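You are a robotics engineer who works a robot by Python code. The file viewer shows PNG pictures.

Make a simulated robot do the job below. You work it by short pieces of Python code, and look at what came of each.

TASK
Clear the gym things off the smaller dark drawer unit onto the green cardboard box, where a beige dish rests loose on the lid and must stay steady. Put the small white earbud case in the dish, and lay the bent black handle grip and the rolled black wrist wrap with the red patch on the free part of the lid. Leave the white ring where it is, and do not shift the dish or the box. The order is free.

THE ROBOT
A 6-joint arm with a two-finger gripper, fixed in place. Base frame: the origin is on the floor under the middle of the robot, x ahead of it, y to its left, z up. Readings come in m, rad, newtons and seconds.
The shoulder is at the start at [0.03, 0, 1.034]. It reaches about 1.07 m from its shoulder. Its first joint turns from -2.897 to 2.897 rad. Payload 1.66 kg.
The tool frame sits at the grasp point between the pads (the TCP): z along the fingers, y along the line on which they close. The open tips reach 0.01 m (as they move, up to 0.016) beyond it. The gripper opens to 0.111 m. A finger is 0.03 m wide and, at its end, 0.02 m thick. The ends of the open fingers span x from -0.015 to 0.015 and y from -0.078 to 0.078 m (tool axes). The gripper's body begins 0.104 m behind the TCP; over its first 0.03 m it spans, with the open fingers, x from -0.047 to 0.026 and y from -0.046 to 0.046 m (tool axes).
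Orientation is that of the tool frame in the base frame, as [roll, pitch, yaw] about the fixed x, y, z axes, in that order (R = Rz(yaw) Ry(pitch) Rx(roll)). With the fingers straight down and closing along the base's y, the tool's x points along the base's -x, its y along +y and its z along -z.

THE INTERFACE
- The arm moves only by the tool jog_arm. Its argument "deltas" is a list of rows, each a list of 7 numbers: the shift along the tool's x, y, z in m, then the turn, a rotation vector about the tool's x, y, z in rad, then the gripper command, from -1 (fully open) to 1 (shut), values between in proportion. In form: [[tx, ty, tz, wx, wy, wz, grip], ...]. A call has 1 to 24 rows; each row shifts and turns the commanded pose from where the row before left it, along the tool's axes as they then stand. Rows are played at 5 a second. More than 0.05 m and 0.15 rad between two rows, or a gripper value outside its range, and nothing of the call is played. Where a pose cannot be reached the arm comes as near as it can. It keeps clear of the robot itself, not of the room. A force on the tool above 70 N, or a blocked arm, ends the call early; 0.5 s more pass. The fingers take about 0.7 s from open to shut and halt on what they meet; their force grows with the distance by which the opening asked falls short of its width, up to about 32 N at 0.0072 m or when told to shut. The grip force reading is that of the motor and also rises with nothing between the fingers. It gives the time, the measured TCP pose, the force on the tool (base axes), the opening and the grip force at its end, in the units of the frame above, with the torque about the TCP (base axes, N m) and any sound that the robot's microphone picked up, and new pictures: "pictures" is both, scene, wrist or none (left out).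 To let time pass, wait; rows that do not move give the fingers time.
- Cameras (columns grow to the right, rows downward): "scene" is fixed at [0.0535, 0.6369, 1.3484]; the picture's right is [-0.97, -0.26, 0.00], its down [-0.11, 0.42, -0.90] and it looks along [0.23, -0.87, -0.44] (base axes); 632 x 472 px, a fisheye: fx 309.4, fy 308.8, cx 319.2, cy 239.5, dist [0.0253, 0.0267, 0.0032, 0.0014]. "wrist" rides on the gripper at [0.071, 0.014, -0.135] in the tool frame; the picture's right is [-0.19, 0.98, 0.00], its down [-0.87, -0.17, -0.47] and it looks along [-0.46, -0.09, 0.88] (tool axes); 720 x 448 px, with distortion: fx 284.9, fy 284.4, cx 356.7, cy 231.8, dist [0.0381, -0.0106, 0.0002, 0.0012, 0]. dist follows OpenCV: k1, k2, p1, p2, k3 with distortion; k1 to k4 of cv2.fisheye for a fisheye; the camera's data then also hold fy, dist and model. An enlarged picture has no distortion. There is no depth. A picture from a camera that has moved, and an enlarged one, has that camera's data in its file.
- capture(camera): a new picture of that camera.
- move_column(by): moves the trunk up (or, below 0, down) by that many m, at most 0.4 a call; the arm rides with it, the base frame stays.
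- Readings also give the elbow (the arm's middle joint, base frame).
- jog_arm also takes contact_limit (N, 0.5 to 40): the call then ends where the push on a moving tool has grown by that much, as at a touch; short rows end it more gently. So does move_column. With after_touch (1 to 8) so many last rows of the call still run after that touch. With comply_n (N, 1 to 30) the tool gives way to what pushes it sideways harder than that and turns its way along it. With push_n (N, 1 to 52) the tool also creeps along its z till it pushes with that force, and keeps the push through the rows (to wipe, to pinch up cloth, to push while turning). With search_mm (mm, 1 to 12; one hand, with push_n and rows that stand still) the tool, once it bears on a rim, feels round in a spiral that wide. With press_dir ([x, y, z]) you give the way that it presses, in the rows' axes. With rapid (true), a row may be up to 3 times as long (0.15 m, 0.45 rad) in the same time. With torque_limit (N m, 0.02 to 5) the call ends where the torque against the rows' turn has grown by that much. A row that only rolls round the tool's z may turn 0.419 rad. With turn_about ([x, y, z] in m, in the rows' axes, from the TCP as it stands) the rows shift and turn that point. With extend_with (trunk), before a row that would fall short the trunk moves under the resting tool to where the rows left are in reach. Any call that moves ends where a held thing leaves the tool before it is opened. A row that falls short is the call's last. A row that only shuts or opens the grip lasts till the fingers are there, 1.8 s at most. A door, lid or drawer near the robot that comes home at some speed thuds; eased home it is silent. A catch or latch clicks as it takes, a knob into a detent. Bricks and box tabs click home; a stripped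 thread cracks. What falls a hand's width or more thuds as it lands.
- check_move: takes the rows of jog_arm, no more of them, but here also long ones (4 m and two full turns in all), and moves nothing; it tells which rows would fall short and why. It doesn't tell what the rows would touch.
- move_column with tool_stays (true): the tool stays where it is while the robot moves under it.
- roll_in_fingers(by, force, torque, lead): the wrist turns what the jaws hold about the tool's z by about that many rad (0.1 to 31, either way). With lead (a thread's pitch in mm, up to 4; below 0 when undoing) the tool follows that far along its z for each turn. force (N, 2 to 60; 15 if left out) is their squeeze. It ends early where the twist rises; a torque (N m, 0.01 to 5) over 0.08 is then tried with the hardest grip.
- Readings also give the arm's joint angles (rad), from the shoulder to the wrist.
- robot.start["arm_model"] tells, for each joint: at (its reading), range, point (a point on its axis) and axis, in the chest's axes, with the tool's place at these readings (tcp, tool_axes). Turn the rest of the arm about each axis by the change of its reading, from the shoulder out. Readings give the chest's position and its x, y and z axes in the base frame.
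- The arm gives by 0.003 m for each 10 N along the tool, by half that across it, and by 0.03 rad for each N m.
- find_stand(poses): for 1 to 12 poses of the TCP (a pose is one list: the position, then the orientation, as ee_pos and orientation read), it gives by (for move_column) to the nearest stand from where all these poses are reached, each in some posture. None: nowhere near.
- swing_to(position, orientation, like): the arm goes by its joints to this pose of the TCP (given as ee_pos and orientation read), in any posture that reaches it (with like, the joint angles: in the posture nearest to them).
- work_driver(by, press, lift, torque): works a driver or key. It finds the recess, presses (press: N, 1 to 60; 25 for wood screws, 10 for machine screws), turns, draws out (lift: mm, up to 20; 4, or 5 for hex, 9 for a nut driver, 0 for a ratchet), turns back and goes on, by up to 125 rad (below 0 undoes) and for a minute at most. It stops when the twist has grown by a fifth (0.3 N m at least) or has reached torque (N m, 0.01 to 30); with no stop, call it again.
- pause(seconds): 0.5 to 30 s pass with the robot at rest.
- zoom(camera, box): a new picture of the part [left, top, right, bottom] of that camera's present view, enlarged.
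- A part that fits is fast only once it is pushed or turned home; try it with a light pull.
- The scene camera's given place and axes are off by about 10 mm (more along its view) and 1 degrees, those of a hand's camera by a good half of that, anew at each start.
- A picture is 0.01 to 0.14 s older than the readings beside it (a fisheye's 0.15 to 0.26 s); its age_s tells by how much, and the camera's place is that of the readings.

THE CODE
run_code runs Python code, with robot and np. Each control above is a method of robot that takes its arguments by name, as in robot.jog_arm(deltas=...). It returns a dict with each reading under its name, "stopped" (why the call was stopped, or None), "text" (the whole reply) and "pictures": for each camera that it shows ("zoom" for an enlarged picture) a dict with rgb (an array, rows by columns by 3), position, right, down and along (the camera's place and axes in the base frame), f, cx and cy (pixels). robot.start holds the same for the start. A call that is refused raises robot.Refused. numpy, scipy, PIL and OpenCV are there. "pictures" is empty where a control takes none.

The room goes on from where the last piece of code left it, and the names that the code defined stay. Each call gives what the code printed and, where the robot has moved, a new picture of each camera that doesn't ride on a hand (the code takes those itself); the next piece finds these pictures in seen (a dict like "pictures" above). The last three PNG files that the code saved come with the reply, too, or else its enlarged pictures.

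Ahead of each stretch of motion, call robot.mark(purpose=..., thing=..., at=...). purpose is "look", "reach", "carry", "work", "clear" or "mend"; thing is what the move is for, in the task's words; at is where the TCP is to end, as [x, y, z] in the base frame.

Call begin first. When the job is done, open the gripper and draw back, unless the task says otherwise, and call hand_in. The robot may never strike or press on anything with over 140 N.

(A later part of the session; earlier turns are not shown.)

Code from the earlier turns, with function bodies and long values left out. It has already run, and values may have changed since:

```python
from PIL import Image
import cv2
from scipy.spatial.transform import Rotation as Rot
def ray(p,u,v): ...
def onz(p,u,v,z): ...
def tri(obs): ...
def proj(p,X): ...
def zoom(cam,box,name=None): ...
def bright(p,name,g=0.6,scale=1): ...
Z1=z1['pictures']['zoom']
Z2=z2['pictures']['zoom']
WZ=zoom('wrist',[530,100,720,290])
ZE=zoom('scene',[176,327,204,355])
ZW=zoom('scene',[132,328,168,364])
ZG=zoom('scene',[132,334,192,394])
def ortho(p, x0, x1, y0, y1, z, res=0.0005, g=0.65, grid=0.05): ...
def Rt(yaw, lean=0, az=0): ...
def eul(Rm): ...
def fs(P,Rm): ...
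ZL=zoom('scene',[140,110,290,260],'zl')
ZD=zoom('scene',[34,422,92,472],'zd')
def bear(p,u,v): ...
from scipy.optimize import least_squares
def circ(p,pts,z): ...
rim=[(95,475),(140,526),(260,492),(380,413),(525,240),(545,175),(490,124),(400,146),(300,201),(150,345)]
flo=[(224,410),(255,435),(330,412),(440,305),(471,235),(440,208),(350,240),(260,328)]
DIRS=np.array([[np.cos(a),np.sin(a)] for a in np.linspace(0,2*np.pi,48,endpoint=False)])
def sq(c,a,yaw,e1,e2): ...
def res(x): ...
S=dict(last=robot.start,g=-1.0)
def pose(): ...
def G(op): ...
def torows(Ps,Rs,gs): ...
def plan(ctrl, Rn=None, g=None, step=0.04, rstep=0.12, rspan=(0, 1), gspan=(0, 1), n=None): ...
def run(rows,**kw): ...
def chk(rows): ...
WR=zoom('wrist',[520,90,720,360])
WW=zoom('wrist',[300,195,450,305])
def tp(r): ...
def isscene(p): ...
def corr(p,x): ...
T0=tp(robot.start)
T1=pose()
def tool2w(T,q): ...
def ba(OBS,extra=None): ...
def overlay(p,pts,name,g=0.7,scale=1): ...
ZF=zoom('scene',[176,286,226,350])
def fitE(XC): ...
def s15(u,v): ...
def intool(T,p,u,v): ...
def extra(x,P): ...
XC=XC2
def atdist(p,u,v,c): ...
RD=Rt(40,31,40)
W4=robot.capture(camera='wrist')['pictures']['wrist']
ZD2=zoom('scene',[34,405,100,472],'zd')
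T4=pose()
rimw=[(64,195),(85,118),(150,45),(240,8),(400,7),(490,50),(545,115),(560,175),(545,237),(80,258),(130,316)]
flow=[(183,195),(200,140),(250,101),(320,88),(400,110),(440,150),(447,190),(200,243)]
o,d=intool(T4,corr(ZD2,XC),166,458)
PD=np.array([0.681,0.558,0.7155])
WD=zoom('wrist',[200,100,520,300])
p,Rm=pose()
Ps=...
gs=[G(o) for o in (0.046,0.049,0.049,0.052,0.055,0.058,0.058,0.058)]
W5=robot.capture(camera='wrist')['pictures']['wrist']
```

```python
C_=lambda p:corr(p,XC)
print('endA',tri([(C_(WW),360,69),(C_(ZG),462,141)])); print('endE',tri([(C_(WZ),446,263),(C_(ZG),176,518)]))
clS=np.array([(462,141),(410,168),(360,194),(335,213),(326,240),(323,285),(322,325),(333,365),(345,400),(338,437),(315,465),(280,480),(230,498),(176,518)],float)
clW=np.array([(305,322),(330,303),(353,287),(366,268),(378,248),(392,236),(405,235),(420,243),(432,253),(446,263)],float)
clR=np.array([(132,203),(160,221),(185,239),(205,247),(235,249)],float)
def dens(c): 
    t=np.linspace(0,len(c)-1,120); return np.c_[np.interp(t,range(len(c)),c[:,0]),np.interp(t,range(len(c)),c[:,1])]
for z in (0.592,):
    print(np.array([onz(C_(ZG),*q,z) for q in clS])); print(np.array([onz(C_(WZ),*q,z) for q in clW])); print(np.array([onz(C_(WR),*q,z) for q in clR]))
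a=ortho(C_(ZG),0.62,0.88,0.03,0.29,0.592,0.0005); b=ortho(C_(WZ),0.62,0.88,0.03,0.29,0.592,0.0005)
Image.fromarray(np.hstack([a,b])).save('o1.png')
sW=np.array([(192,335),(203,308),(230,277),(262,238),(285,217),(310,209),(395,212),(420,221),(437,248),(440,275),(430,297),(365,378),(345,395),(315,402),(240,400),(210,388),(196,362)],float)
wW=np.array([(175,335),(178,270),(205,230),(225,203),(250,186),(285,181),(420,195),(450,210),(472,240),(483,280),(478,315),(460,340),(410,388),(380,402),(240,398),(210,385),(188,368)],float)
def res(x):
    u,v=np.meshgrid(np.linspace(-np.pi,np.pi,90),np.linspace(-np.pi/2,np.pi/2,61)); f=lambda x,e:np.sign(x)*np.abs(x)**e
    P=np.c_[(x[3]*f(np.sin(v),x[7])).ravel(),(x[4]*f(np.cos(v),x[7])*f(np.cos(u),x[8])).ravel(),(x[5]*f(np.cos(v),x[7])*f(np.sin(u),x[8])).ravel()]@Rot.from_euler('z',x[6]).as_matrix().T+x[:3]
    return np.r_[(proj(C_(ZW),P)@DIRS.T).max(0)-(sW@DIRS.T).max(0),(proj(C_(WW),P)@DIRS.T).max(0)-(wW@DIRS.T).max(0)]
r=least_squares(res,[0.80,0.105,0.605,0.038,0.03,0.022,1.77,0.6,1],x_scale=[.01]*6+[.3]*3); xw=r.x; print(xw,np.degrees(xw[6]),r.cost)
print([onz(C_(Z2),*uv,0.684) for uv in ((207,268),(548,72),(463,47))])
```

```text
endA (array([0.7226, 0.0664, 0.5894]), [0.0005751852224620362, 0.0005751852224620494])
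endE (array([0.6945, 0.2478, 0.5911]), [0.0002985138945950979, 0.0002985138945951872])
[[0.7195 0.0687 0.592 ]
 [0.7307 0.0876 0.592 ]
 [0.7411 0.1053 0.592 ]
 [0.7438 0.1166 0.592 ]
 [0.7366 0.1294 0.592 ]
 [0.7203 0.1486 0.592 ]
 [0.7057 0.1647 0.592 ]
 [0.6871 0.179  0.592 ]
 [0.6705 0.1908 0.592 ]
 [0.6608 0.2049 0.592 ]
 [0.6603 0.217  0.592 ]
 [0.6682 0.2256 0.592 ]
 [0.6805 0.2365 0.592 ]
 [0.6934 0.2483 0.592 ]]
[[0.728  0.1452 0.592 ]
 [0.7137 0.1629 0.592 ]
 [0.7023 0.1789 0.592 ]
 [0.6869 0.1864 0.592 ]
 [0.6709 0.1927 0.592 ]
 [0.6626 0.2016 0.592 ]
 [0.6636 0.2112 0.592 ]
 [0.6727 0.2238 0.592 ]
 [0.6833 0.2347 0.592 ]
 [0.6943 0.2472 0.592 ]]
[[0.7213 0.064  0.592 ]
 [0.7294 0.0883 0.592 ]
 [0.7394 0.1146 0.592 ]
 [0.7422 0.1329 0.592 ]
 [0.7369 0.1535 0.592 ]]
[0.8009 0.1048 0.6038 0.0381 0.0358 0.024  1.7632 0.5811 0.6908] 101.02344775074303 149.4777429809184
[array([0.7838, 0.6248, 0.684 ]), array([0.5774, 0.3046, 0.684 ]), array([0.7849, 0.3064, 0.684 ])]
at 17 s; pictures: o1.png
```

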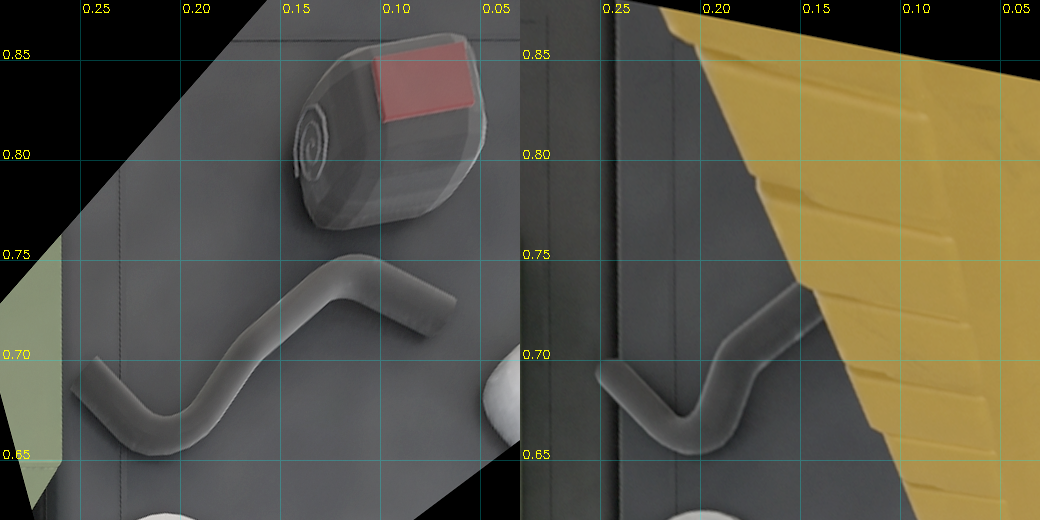

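```python
dW=dens(clW);dR=dens(clR);CL=[]
cZG,cWZ,cWR=C_(ZG),C_(WZ),C_(WR)
for i,q in enumerate(clS):
    zs=np.arange(0.586,0.612,0.0005); X=np.array([onz(cZG,*q,z) for z in zs])
    cam,cur=(cWR,dR) if i<=4 else (cWZ,dW)
    d=np.linalg.norm(proj(cam,X)[:,None]-cur[None],axis=2).min(1); CL.append(X[d.argmin()]); print(CL[-1],round(d.min(),1))
CL=np.array(CL); seg=np.linalg.norm(np.diff(CL,axis=0),axis=1); com=((CL[1:]+CL[:-1])/2*seg[:,None]).sum(0)/seg.sum(); print('com',com,seg.sum())
s=np.r_[0,np.cumsum(seg)]; CLd=np.array([np.interp(np.linspace(0,s[-1],50),s,CL[:,i]) for i in range(2)]).T
def r2(a): a=np.radians(a); return np.array([[np.cos(a),-np.sin(a)],[np.sin(a),np.cos(a)]])
th=np.linspace(0,2*np.pi,60); f=lambda x,e:np.sign(x)*np.abs(x)**e
WO=np.c_[0.035*f(np.cos(th),.6),0.038*f(np.sin(th),.6)]
def edge(P): return min(P[:,0].min()-0.576,0.784-P[:,0].max(),P[:,1].min()-0.305,0.622-P[:,1].max())
def marg(x):
    g=(CLd-com[:2])@r2(x[2]).T+x[:2]; w_=WO@r2(x[5]).T+x[3:5]
    dd=lambda P:np.linalg.norm(P-[0.681,0.558],axis=1).min()-0.061
    inside=np.linalg.norm(g-x[3:5],axis=1).min()-0.035-0.008
    return [edge(g)-0.008,dd(g)-0.008,edge(w_),dd(w_),min(inside,np.linalg.norm(g[:,None]-w_[None],axis=2).min()-0.008)]
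from scipy.optimize import differential_evolution as de
for lo,hi in ((-110,-70),(-70,-30),(-30,0),(0,30),(30,70),(70,110)):
    r=de(lambda x:-min(marg(x)),[(0.6,0.76),(0.32,0.5),(lo,hi),(0.61,0.75),(0.34,0.5),(-45,45)],seed=1,maxiter=120,tol=1e-3,polish=False); print(r.x,np.array(marg(r.x)))
```

```text
[0.7226 0.0661 0.5885] 3.2
[0.7271 0.0905 0.596 ] 0.3
[0.7356 0.1094 0.598 ] 3.9
[0.7433 0.117  0.5925] 4.6
[0.7303 0.134  0.599 ] 0.4
[0.7154 0.152  0.5975] 0.3
[0.6975 0.1705 0.6015] 0.4
[0.6821 0.1826 0.598 ] 0.5
[0.6689 0.192  0.594 ] 0.3
[0.6633 0.2032 0.589 ] 1.2
[0.6651 0.2137 0.586 ] 1.9
[0.6719 0.2232 0.5875] 0.3
[0.683 0.235 0.589] 0.2
[0.6946 0.2476 0.5905] 0.3
com [0.7038 0.1599 0.5944] 0.23716462164999075
[  0.6812   0.3837 -70.0002   0.6302   0.4238  -4.3678] [0.0155 0.0555 0.0186 0.0424 0.0193]
[  0.6929   0.4086 -50.4021   0.6323   0.429   -0.0197] [0.0213 0.0214 0.0213 0.0362 0.0214]
[  0.7257   0.418  -29.996    0.6595   0.3947 -29.6543] [0.0144 0.0144 0.0431 0.0628 0.0229]
[ 0.654   0.4151 16.7403  0.7271  0.4507 21.9867] [0.0177 0.0177 0.0177 0.0177 0.0177]
[ 0.6749  0.4361 41.2528  0.6601  0.3682  0.824 ] [0.0251 0.0252 0.0252 0.0912 0.0251]
[  0.6788   0.3855 109.9998   0.6345   0.4511 -35.4102] [0.0155 0.0546 0.0173 0.0163 0.024 ]
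at 17 s; pictures: none, as the robot has not moved
```

```python
RG=Rt(-45); PG=np.array([0.706,0.161,0.603])
robot.mark(purpose='reach',thing='bent black handle grip',at=PG.tolist())
rows=plan([[0.66,0.52,0.79],[0.70,0.17,0.80],[0.706,0.161,0.66]],RG,G(0.056),rspan=(0,0.95),rstep=0.135)
chk(rows); r=run(rows)
W6=robot.capture(camera='wrist')['pictures']['wrist']; bright(W6,'w6',0.7,1.5)
Image.fromarray(ortho(C_(W6),0.60,0.88,0.02,0.30,0.599,0.0004)).save('o1.png')
```

```text
15 rows: every row is in reach
time_s: 20.8
ee_pos: [0.7074, 0.1604, 0.6618]
orientation: [3.141, -0.004, 2.358]
wrist_force: [-0.2, 0.3, 0.3]
torque: [-0.02, -0.03, 0.01]
opening: 0.0562
finger_force: 1.9
joint angles: [-0.23, 1.173, 0.0, 2.328, 0.005, 1.573, 1.014]
elbow: [0.3658, 0.0775, 1.147]
joints allow a turn about the tool's z of: [1.92, -4.014]
trunk travel left (down, up): [-0.001, 0.589]
chest position: [0.0001, -0.0007, 1.0034]
chest axes: [[1.0, 0.0, 0.0001], [0.0, 1.0, 0.0], [-0.0001, 0.0, 1.0]]
at 21 s; pictures: scene, w6.png, o1.png
```

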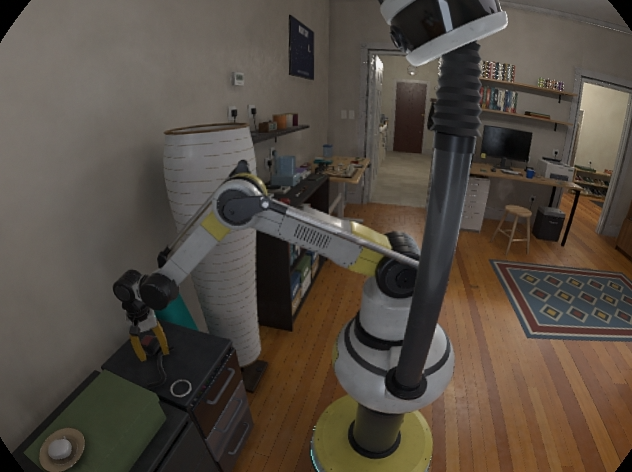

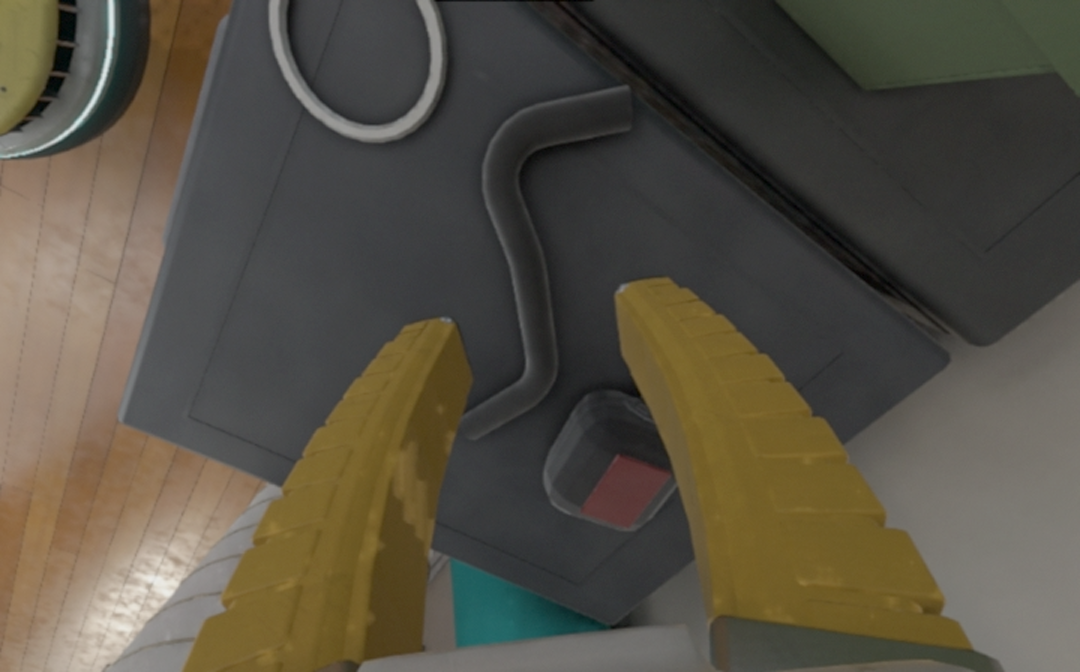

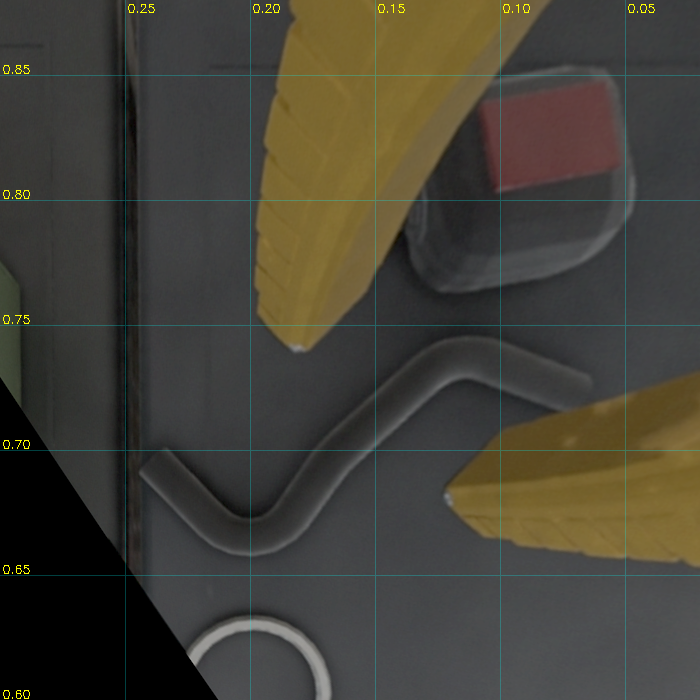

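```python
PG=np.array([0.705,0.160,0.603])
robot.mark(purpose='reach',thing='bent black handle grip',at=PG.tolist())
rows=plan([PG],RG,G(0.040),step=0.02)
rows+=[[0,0,0,0,0,0,G(0.024)],[0,0,0,0,0,0,1.0],[0,0,0,0,0,0,1.0]]
r=run(rows); TG=pose()
W7=robot.capture(camera='wrist')['pictures']['wrist']; bright(W7,'w7',0.7,1.5)
ZG2=zoom('scene',[132,334,192,394]); bright(ZG2,'zg',0.6)
```

```text
time_s: 23.4
ee_pos: [0.7051, 0.1571, 0.601]
orientation: [-3.14, 0.001, 2.359]
wrist_force: [-0.1, 0.5, 0.4]
mean force: [-0.14, -0.13, -0.06]
torque: [-0.01, 0.04, -0.02]
opening: 0.0143
finger_force: 30.0
joint angles: [-0.23, 1.293, 0.0, 2.4, -0.002, 1.573, 1.014]
elbow: [0.3785, 0.0796, 1.1071]
joints allow a turn about the tool's z of: [1.92, -4.014]
trunk travel left (down, up): [-0.001, 0.589]
chest position: [0.0001, -0.0006, 1.0034]
chest axes: [[1.0, 0.0, 0.0], [0.0, 1.0, 0.0], [0.0, 0.0, 1.0]]
at 23 s; pictures: scene, w7.png, zg.png
```

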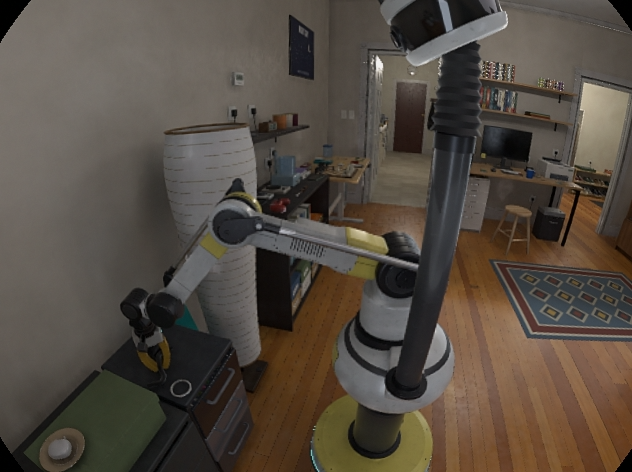

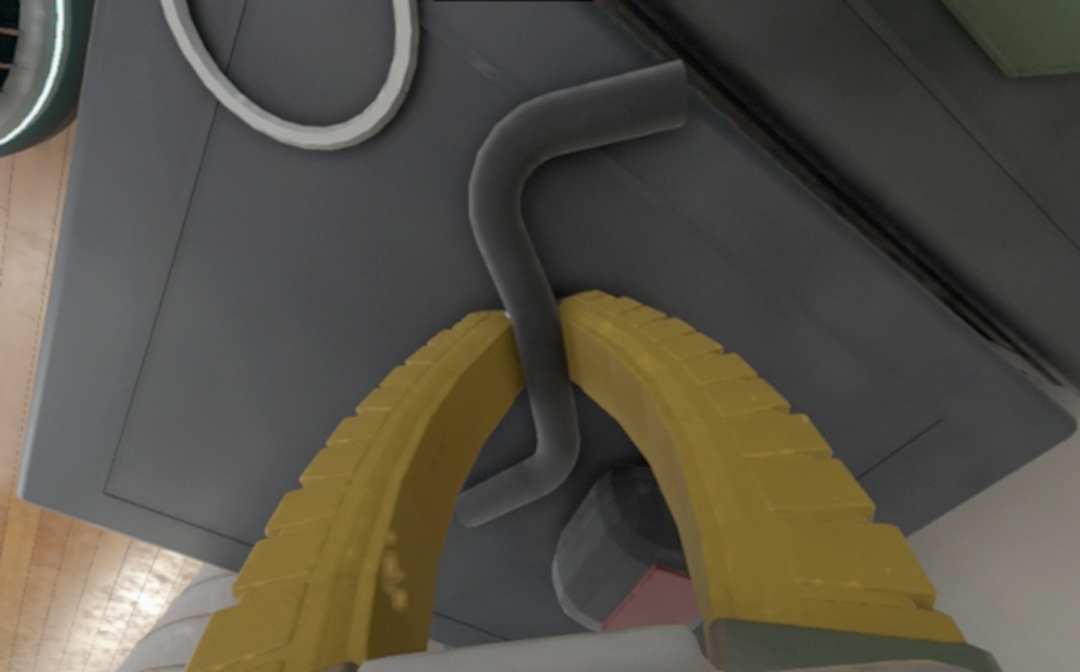

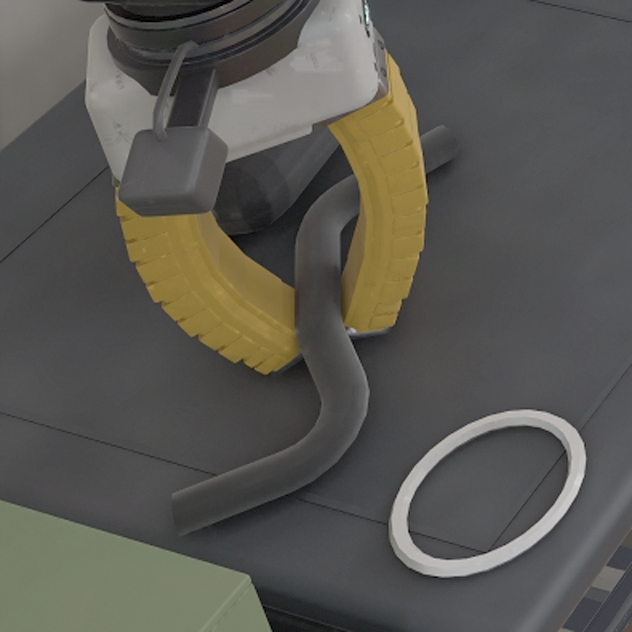

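```python
RG2=Rt(-45+41); PG2=np.array([0.678,0.434,0.704])
robot.mark(purpose='carry',thing='bent black handle grip',at=PG2.tolist())
rows=plan([[0.705,0.155,0.70],[0.70,0.17,0.79],[0.68,0.41,0.79],[0.678,0.434,0.728]],RG2,rspan=(0.2,0.9))
GL=(CL-TG[0])@TG[1]
def boxd(X): return np.linalg.norm(np.maximum(0,np.maximum([0.576,0.303,0]-X,X-[0.784,0.624,0.684])),axis=1).min()
mins=[boxd(GL@Rm.T+P) for P,Rm in zip(S['Ps'],S['Rs'])]; print(np.array(mins))
chk(rows)
if min(mins)>0.025:
    r=run(rows)
    W8=robot.capture(camera='wrist')['pictures']['wrist']; bright(W8,'w8',0.7,1.5)
    ZB=zoom('scene',[50,360,170,472],'zb')
```

```text
[0.0556 0.0559 0.0554 0.0579 0.0767 0.0857 0.0904 0.0906 0.0908 0.0874
 0.0783 0.0597 0.0394 0.0291]
14 rows: every row is in reach
time_s: 25.3
ee_pos: [0.6926, 0.2448, 0.7864]
orientation: [-3.141, 0.01, 2.686]
wrist_force: [0.0, -0.6, 0.4]
torque: [0.01, 0.01, 0.01]
opening: 0.0
finger_force: 21.1
joint angles: [-0.358, 0.97, 0.0, 2.112, -0.007, 1.566, 0.812]
elbow: [0.3184, 0.1089, 1.2164]
joints allow a turn about the tool's z of: [2.094, -3.665]
trunk travel left (down, up): [-0.001, 0.589]
chest position: [0.0001, -0.0009, 1.0034]
chest axes: [[1.0, -0.0001, 0.0], [0.0001, 1.0, 0.0003], [0.0, -0.0003, 1.0]]
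stopped in row 8: the held thing left the tool; the commanded pose is now the measured one
at 25 s; pictures: scene, w8.png, zb.png
```

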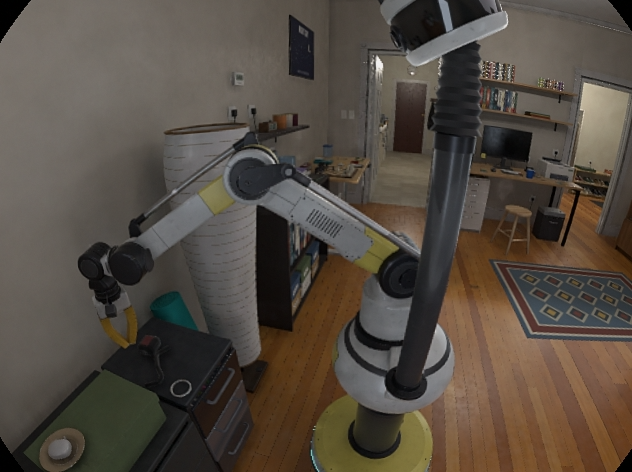

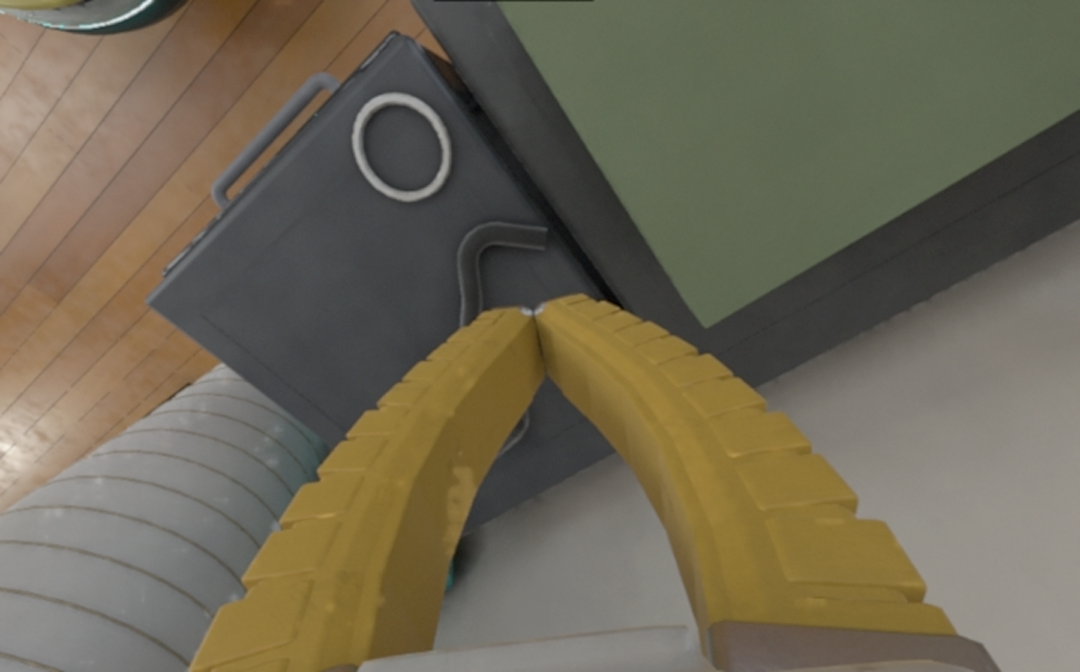

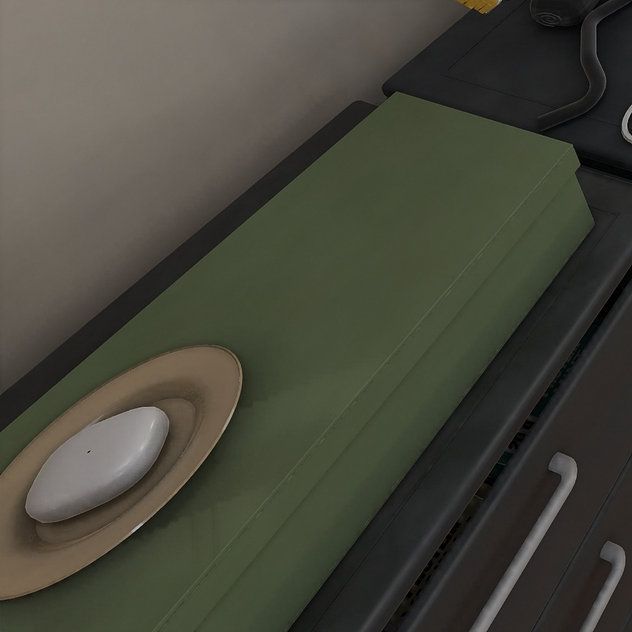

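```python
ZG3=zoom('scene',[132,334,192,394]); 
a=np.hstack([ZG['rgb'],ZG3['rgb']]); Image.fromarray((255*(a/255.)**.55).astype(np.uint8)).save('zg.png')
Image.fromarray(np.hstack([ortho(C_(ZG),0.60,0.88,0.02,0.30,0.592,0.0005),ortho(C_(ZG3),0.60,0.88,0.02,0.30,0.592,0.0005),ortho(C_(W8),0.60,0.88,0.02,0.30,0.592,0.0005)])).save('o1.png')
a=cv2.resize(ZG2['rgb'][240:420,220:440],None,fx=4,fy=4,interpolation=cv2.INTER_CUBIC); Image.fromarray((255*(a/255.)**.6).astype(np.uint8)).save('zg2.png')
```

```text
at 25 s; pictures: zg.png, o1.png, zg2.png
```

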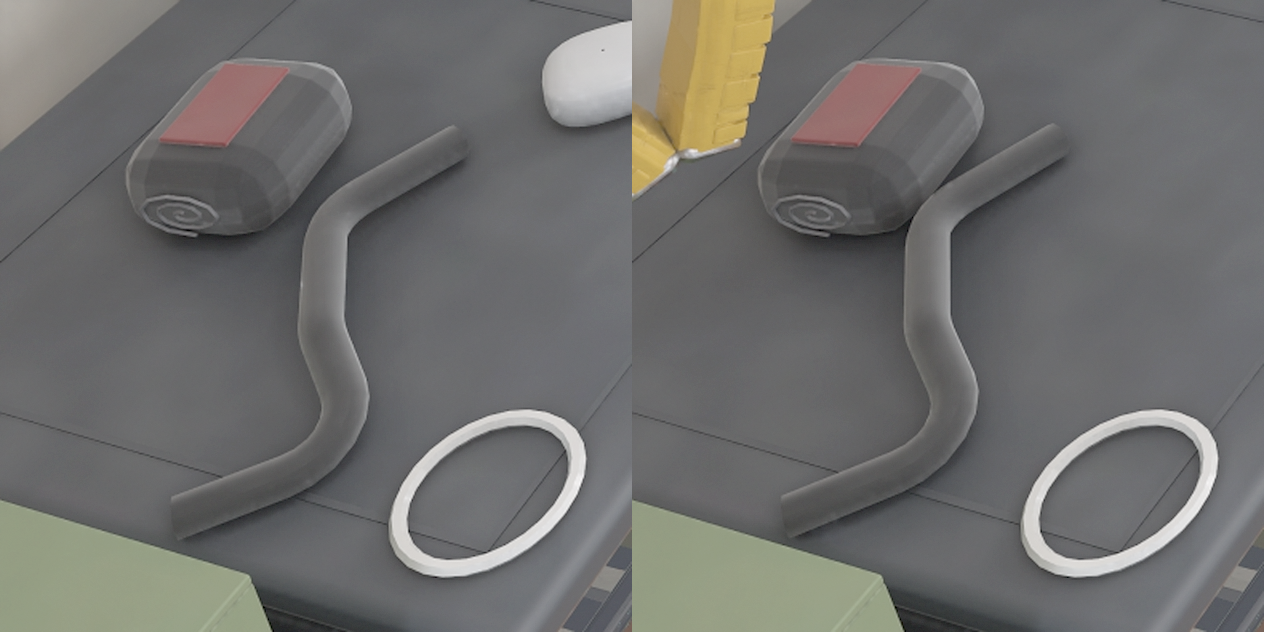

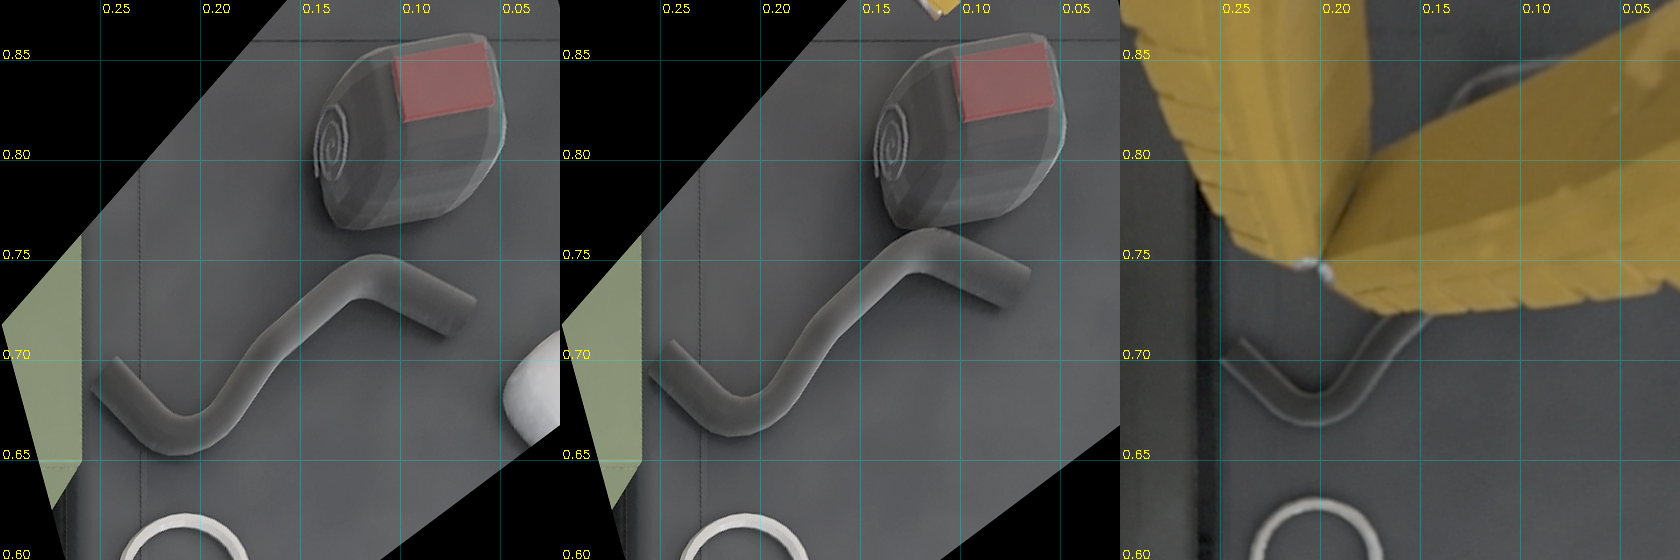

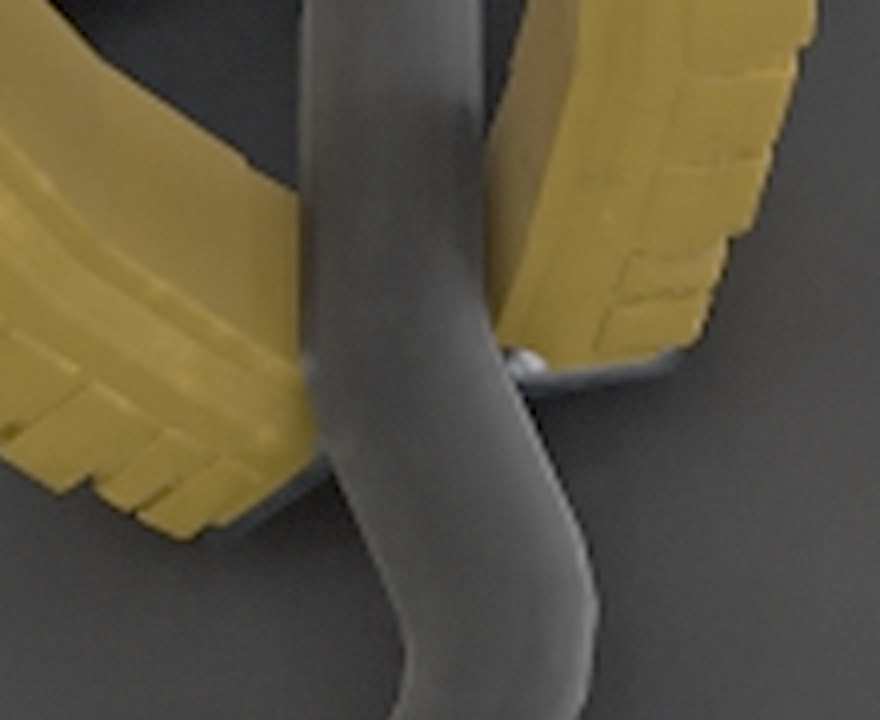

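```python
T8=pose()
X,e=tri([(C_(W8),*s15(533,311)),(C_(ZG3),46,155)]); print('shut tip',T8[1].T@(X-T8[0]),e)
X,e=tri([(C_(W8),*s15(487,310)),(C_(ZG3),110,141)]); print('shut outer',T8[1].T@(X-T8[0]),e)
X,e=tri([(C_(W7),*s15(508,315)),(C_(ZG2),351,330)]); print('grasp tip',X,TG[1].T@(X-TG[0]),e)
X,e=tri([(C_(W7),*s15(470,313)),(C_(ZG2),392,327)]); print('grasp outer',X,TG[1].T@(X-TG[0]),e)
X,e=tri([(C_(W7),*s15(598,290)),(C_(ZG2),268,374)]); print('grasp outer2',X,TG[1].T@(X-TG[0]),e)
cl6=np.array([s15(*q) for q in [(630,108),(580,116),(535,128),(510,150),(501,185),(510,225),(527,265),(536,310),(541,360),(535,385),(510,404),(472,424)]])
d6=dens(cl6); c6=C_(W6)
for i,q in enumerate(clS):
    zs=np.arange(0.58,0.612,0.0005); X=np.array([onz(cZG,*q,z) for z in zs])
    d=np.linalg.norm(proj(c6,X)[:,None]-d6[None],axis=2).min(1); print(X[d.argmin()],round(d.min(),1),round(d.max(),1))
print('inlay',tri([(c6,*s15(189,415)),(C_(W7),*s15(105,492)),(C_(ZE),586,308),(C_(WZ),84,184)]))
print('lid corner',tri([(C_(W8),*s15(705,328)),(C_(Z1),17,352),(C_(WZ),608,414)]))
ringS=[(388,520),(400,480),(440,438),(500,412),(545,411),(578,430),(586,462),(570,505),(520,552),(460,576),(420,572),(395,550)]
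ring6=[s15(*q) for q in [(268,20),(278,65),(310,115),(370,142),(410,130),(440,95),(447,50),(440,10)]]
for z in (0.58,0.583,0.586,0.589): print(z,circ(cZG,ringS,z)[0],circ(c6,ring6,z)[0])
```

```text
shut tip [0.0124 0.0004 0.0051] [0.0007078013810520638, 0.0007078013810520963]
shut outer [ 0.0126 -0.0165  0.0124] [0.0009162632148345158, 0.0009162632148346822]
grasp tip [0.6927 0.1611 0.5917] [ 0.0116 -0.0059  0.0093] [0.002120753866314658, 0.002120753866314711]
grasp outer [0.6817 0.1525 0.5873] [ 0.0134 -0.0197  0.0137] [0.0022761758497891046, 0.0022761758497890465]
grasp outer2 [0.7163 0.1829 0.5827] [0.0103 0.0262 0.0182] [0.0010743983976735493, 0.0010743983976736237]
[0.7275 0.062  0.583 ] 0.7 22.5
[0.7361 0.0833 0.586 ] 0.8 16.3
[0.7379 0.1077 0.5955] 0.1 11.6
[0.7323 0.1251 0.6045] 0.1 12.7
[0.7235 0.1389 0.6065] 0.5 11.1
[0.7044 0.16   0.61  ] 0.4 10.1
[0.6889 0.1767 0.6115] 4.1 10.8
[0.6703 0.1909 0.612 ] 1.6 9.8
[0.668  0.1926 0.595 ] 0.7 23.3
[0.6665 0.201  0.585 ] 0.8 51.3
[0.6695 0.2107 0.5805] 0.9 65.5
[0.6768 0.22   0.5815] 1.2 65.1
[0.688  0.2319 0.583 ] 1.6 63.1
[0.7014 0.2436 0.5825] 5.2 64.8
inlay (array([ 0.5849, -0.027 ,  0.579 ]), [0.002261094082975352, 0.002693922881275937, 0.0010743838374204558, 0.004036019045546526])
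lid corner (array([0.7838, 0.304 , 0.6854]), [0.0032726240214369924, 0.0021324924810635472, 0.0016077039417533607])
0.58 [0.5985 0.2014 0.0348] [0.5958 0.1977 0.0348]
0.583 [0.5964 0.203  0.0347] [0.5968 0.1979 0.0343]
0.586 [0.5942 0.2047 0.0345] [0.5979 0.1981 0.0338]
0.589 [0.5921 0.2063 0.0344] [0.5989 0.1984 0.0333]
at 25 s; pictures: none, as the robot has not moved
```

```python
RG=Rt(-43); PG=np.array([0.716,0.1605,0.596])
robot.mark(purpose='mend',thing='bent black handle grip',at=PG.tolist())
rows=plan([[0.714,0.165,0.75],[0.716,0.1605,0.612]],RG,G(0.044),gspan=(0,0.3))
chk(rows); r=run(rows)
Ps=[np.array([0.716,0.1605,z]) for z in (0.607,0.603,0.600,0.598,0.5965,0.595,0.5935,0.592,0.5905,0.589)]
r=run(torows(Ps,[RG]*len(Ps),[S['g']]*len(Ps)),contact_limit=3)
W9=robot.capture(camera='wrist')['pictures']['wrist']; bright(W9,'w9',0.7,1.5)
ZG4=zoom('scene',[132,334,192,394]); bright(ZG4,'zg',0.6)
```

```text
8 rows: every row is in reach
time_s: 27.3
ee_pos: [0.7155, 0.1604, 0.6113]
orientation: [-3.141, -0.002, 2.394]
wrist_force: [-0.2, 0.3, -0.3]
torque: [0.0, -0.02, -0.03]
opening: 0.0444
finger_force: 1.3
joint angles: [-0.23, 1.293, 0.0, 2.356, 0.002, 1.571, 0.979]
elbow: [0.3827, 0.0805, 1.1086]
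joints allow a turn about the tool's z of: [1.92, -3.84]
trunk travel left (down, up): [-0.001, 0.589]
chest position: [0.0001, -0.0006, 1.0034]
chest axes: [[1.0, 0.0, 0.0], [0.0, 1.0, 0.0], [0.0, 0.0, 1.0]]
time_s: 29.2
ee_pos: [0.7159, 0.1615, 0.5977]
orientation: [3.14, -0.002, 2.394]
wrist_force: [-0.8, -0.5, 1.2]
torque: [-0.01, 0.02, 0.01]
opening: 0.0444
finger_force: 1.3
joint angles: [-0.23, 1.325, 0.0, 2.368, 0.002, 1.571, 0.977]
elbow: [0.3827, 0.0843, 1.0958]
joints allow a turn about the tool's z of: [1.92, -3.84]
trunk travel left (down, up): [-0.001, 0.589]
chest position: [0.0001, -0.0006, 1.0034]
chest axes: [[1.0, 0.0, 0.0], [0.0, 1.0, 0.0], [0.0, 0.0, 1.0]]
stopped in row 7: the force on the tool changed by as much as was asked; the commanded pose now lies on the row's line, as far along as the tool got
at 29 s; pictures: scene, w9.png, zg.png
```

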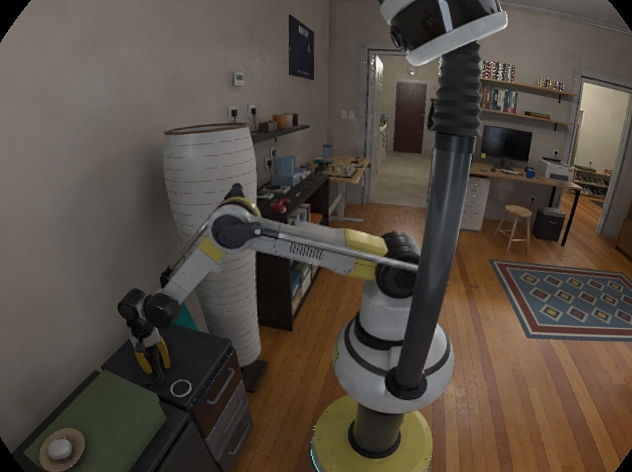

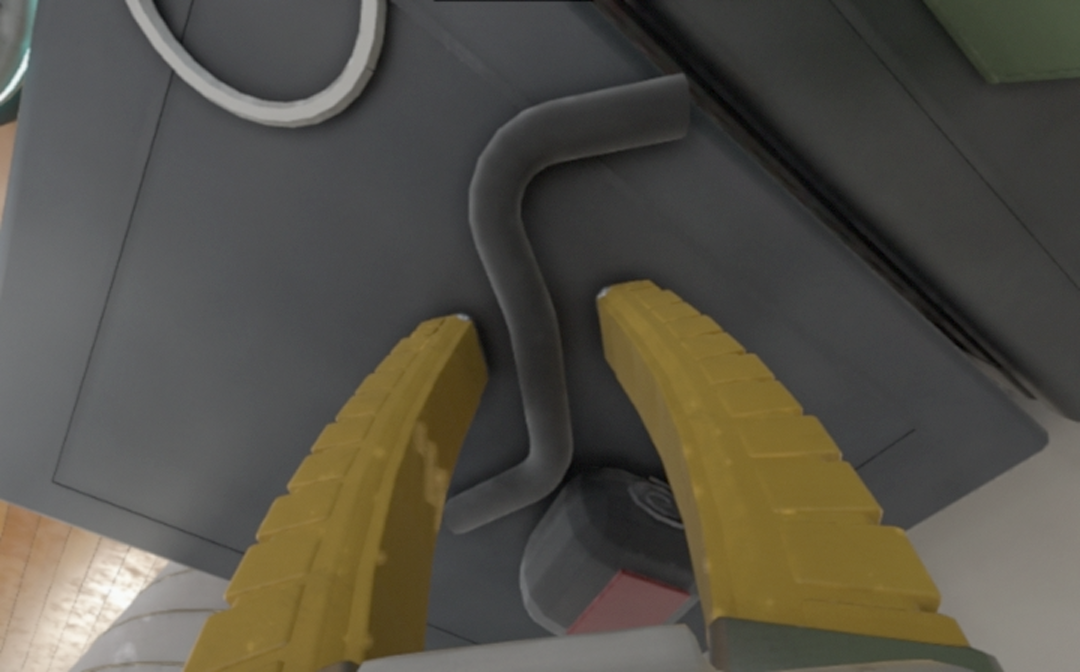

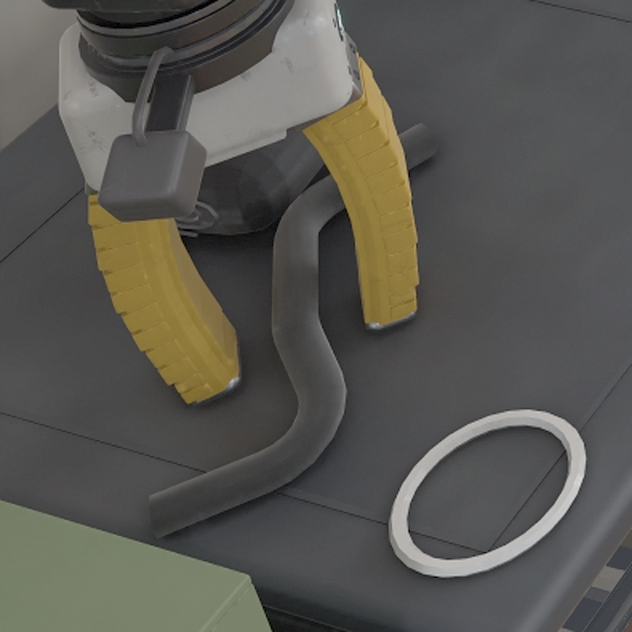

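```python
robot.mark(purpose='mend',thing='bent black handle grip',at=[0.716,0.1615,0.596])
r=run([[0,0,0.0003,0,0,0,G(0.028)],[0,0,0.0006,0,0,0,G(0.018)],[0,0,0.0008,0,0,0,1.0],[0,0,0,0,0,0,1.0],[0,0,0,0,0,0,1.0],[0,0,0,0,0,0,1.0]]); TG=pose()
W10=robot.capture(camera='wrist')['pictures']['wrist']; bright(W10,'w10',0.7,1.5)
WT=zoom('wrist',[300,165,420,265]); bright(WT,'wt',0.6)
ZG5=zoom('scene',[146,354,176,384]); bright(ZG5,'zg',0.6)
```

```text
time_s: 31.4
ee_pos: [0.7156, 0.162, 0.5972]
orientation: [-3.141, -0.002, 2.391]
wrist_force: [1.0, -0.6, 0.0]
mean force: [0.08, 0.16, 0.21]
torque: [0.01, 0.03, 0.0]
opening: 0.0013
finger_force: 26.6
joint angles: [-0.23, 1.33, 0.0, 2.368, 0.002, 1.571, 0.983]
elbow: [0.3835, 0.0826, 1.0916]
joints allow a turn about the tool's z of: [1.92, -3.84]
trunk travel left (down, up): [-0.001, 0.589]
chest position: [0.0002, -0.0006, 1.0034]
chest axes: [[1.0, 0.0, -0.0001], [0.0, 1.0, 0.0], [0.0001, 0.0, 1.0]]
at 31 s; pictures: scene, w10.png, wt.png, zg.png
```

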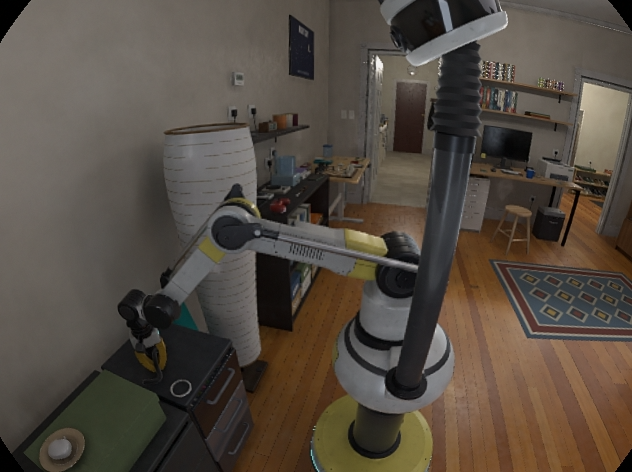

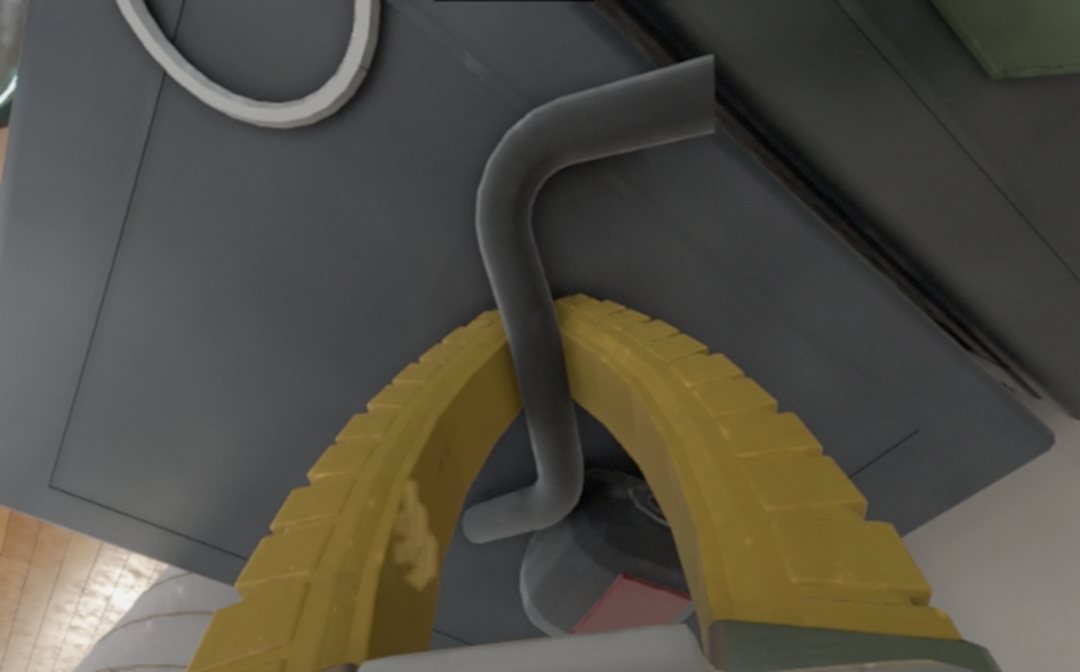

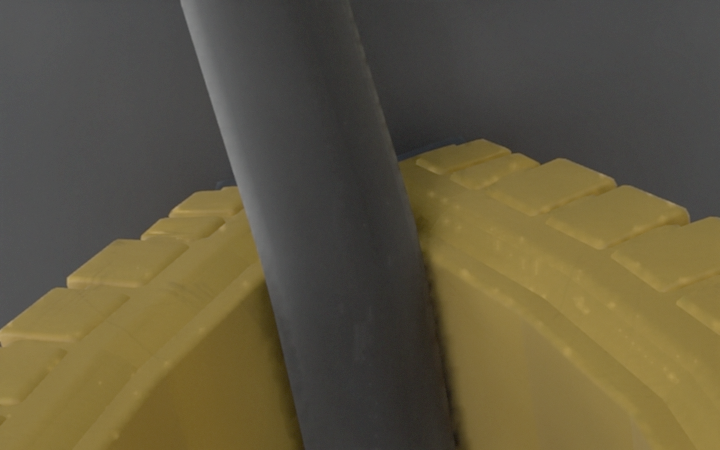

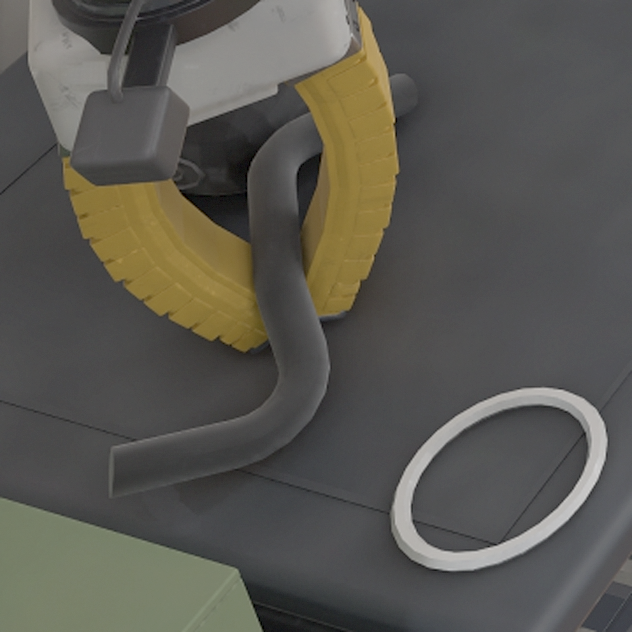

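```python
print('E',tri([(C_(W10),*s15(714,94)),(C_(ZG5),112,472)])); print('A',tri([(C_(W10),*s15(470,527)),(C_(ZG5),406,92)]))
print('before E',tri([(C_(W9),*s15(688,105)),(C_(ZG4),153,517)])); print('before A',tri([(C_(W9),*s15(452,516)),(C_(ZG4),431,139)]))
print('bends',tri([(C_(W10),*s15(520,160)),(C_(ZG5),285,420)]),tri([(C_(W10),*s15(556,500)),(C_(ZG5),277,155)]))
print('bends before',tri([(C_(W9),*s15(512,158)),(C_(ZG4),305,450)]),tri([(C_(W9),*s15(545,470)),(C_(ZG4),302,215)]))
```

```text
E (array([0.7078, 0.248 , 0.604 ]), [0.0006060716266656723, 0.0006060716266658072])
A (array([0.7435, 0.0769, 0.5962]), [0.0015538352291007294, 0.0015538352291006956])
before E (array([0.7091, 0.2451, 0.5826]), [0.0009664094924665606, 0.0009664094924666615])
before A (array([0.7366, 0.0688, 0.5904]), [0.001271093200133091, 0.0012710932001331998])
bends (array([0.6784, 0.2081, 0.5899]), [0.0011029440313591557, 0.0011029440313591564]) (array([0.747 , 0.132 , 0.6198]), [0.002237912564513813, 0.0022379125645137082])
bends before (array([0.6763, 0.2051, 0.5816]), [0.002281871291891968, 0.0022818712918919602]) (array([0.7429, 0.1297, 0.6085]), [0.0022409643788415794, 0.0022409643788415977])
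at 31 s; pictures: none, as the robot has not moved
```

```python
RG2=Rt(-43+39); PG2=np.array([0.678,0.434,0.702])
robot.mark(purpose='carry',thing='bent black handle grip',at=PG2.tolist())
p,Rm=pose()
rows=plan([p+[-0.002,0,0.035]],RG,step=0.012)
r=run(rows)
W11=robot.capture(camera='wrist')['pictures']['wrist']; bright(W11,'w11',0.7,1.5)
ZG6=zoom('scene',[132,334,192,394]); bright(ZG6,'zg',0.6)
```

```text
time_s: 32.8
ee_pos: [0.7131, 0.162, 0.6306]
orientation: [-3.141, -0.002, 2.391]
wrist_force: [0.3, 0.0, -0.8]
torque: [-0.01, 0.0, 0.01]
opening: 0.0013
finger_force: 26.3
joint angles: [-0.232, 1.248, 0.0, 2.344, 0.002, 1.571, 0.984]
elbow: [0.3752, 0.0834, 1.1249]
joints allow a turn about the tool's z of: [1.92, -3.84]
trunk travel left (down, up): [-0.001, 0.589]
chest position: [0.0001, -0.0006, 1.0034]
chest axes: [[1.0, 0.0, 0.0], [0.0, 1.0, 0.0], [0.0, 0.0, 1.0]]
at 33 s; pictures: scene, w11.png, zg.png
```

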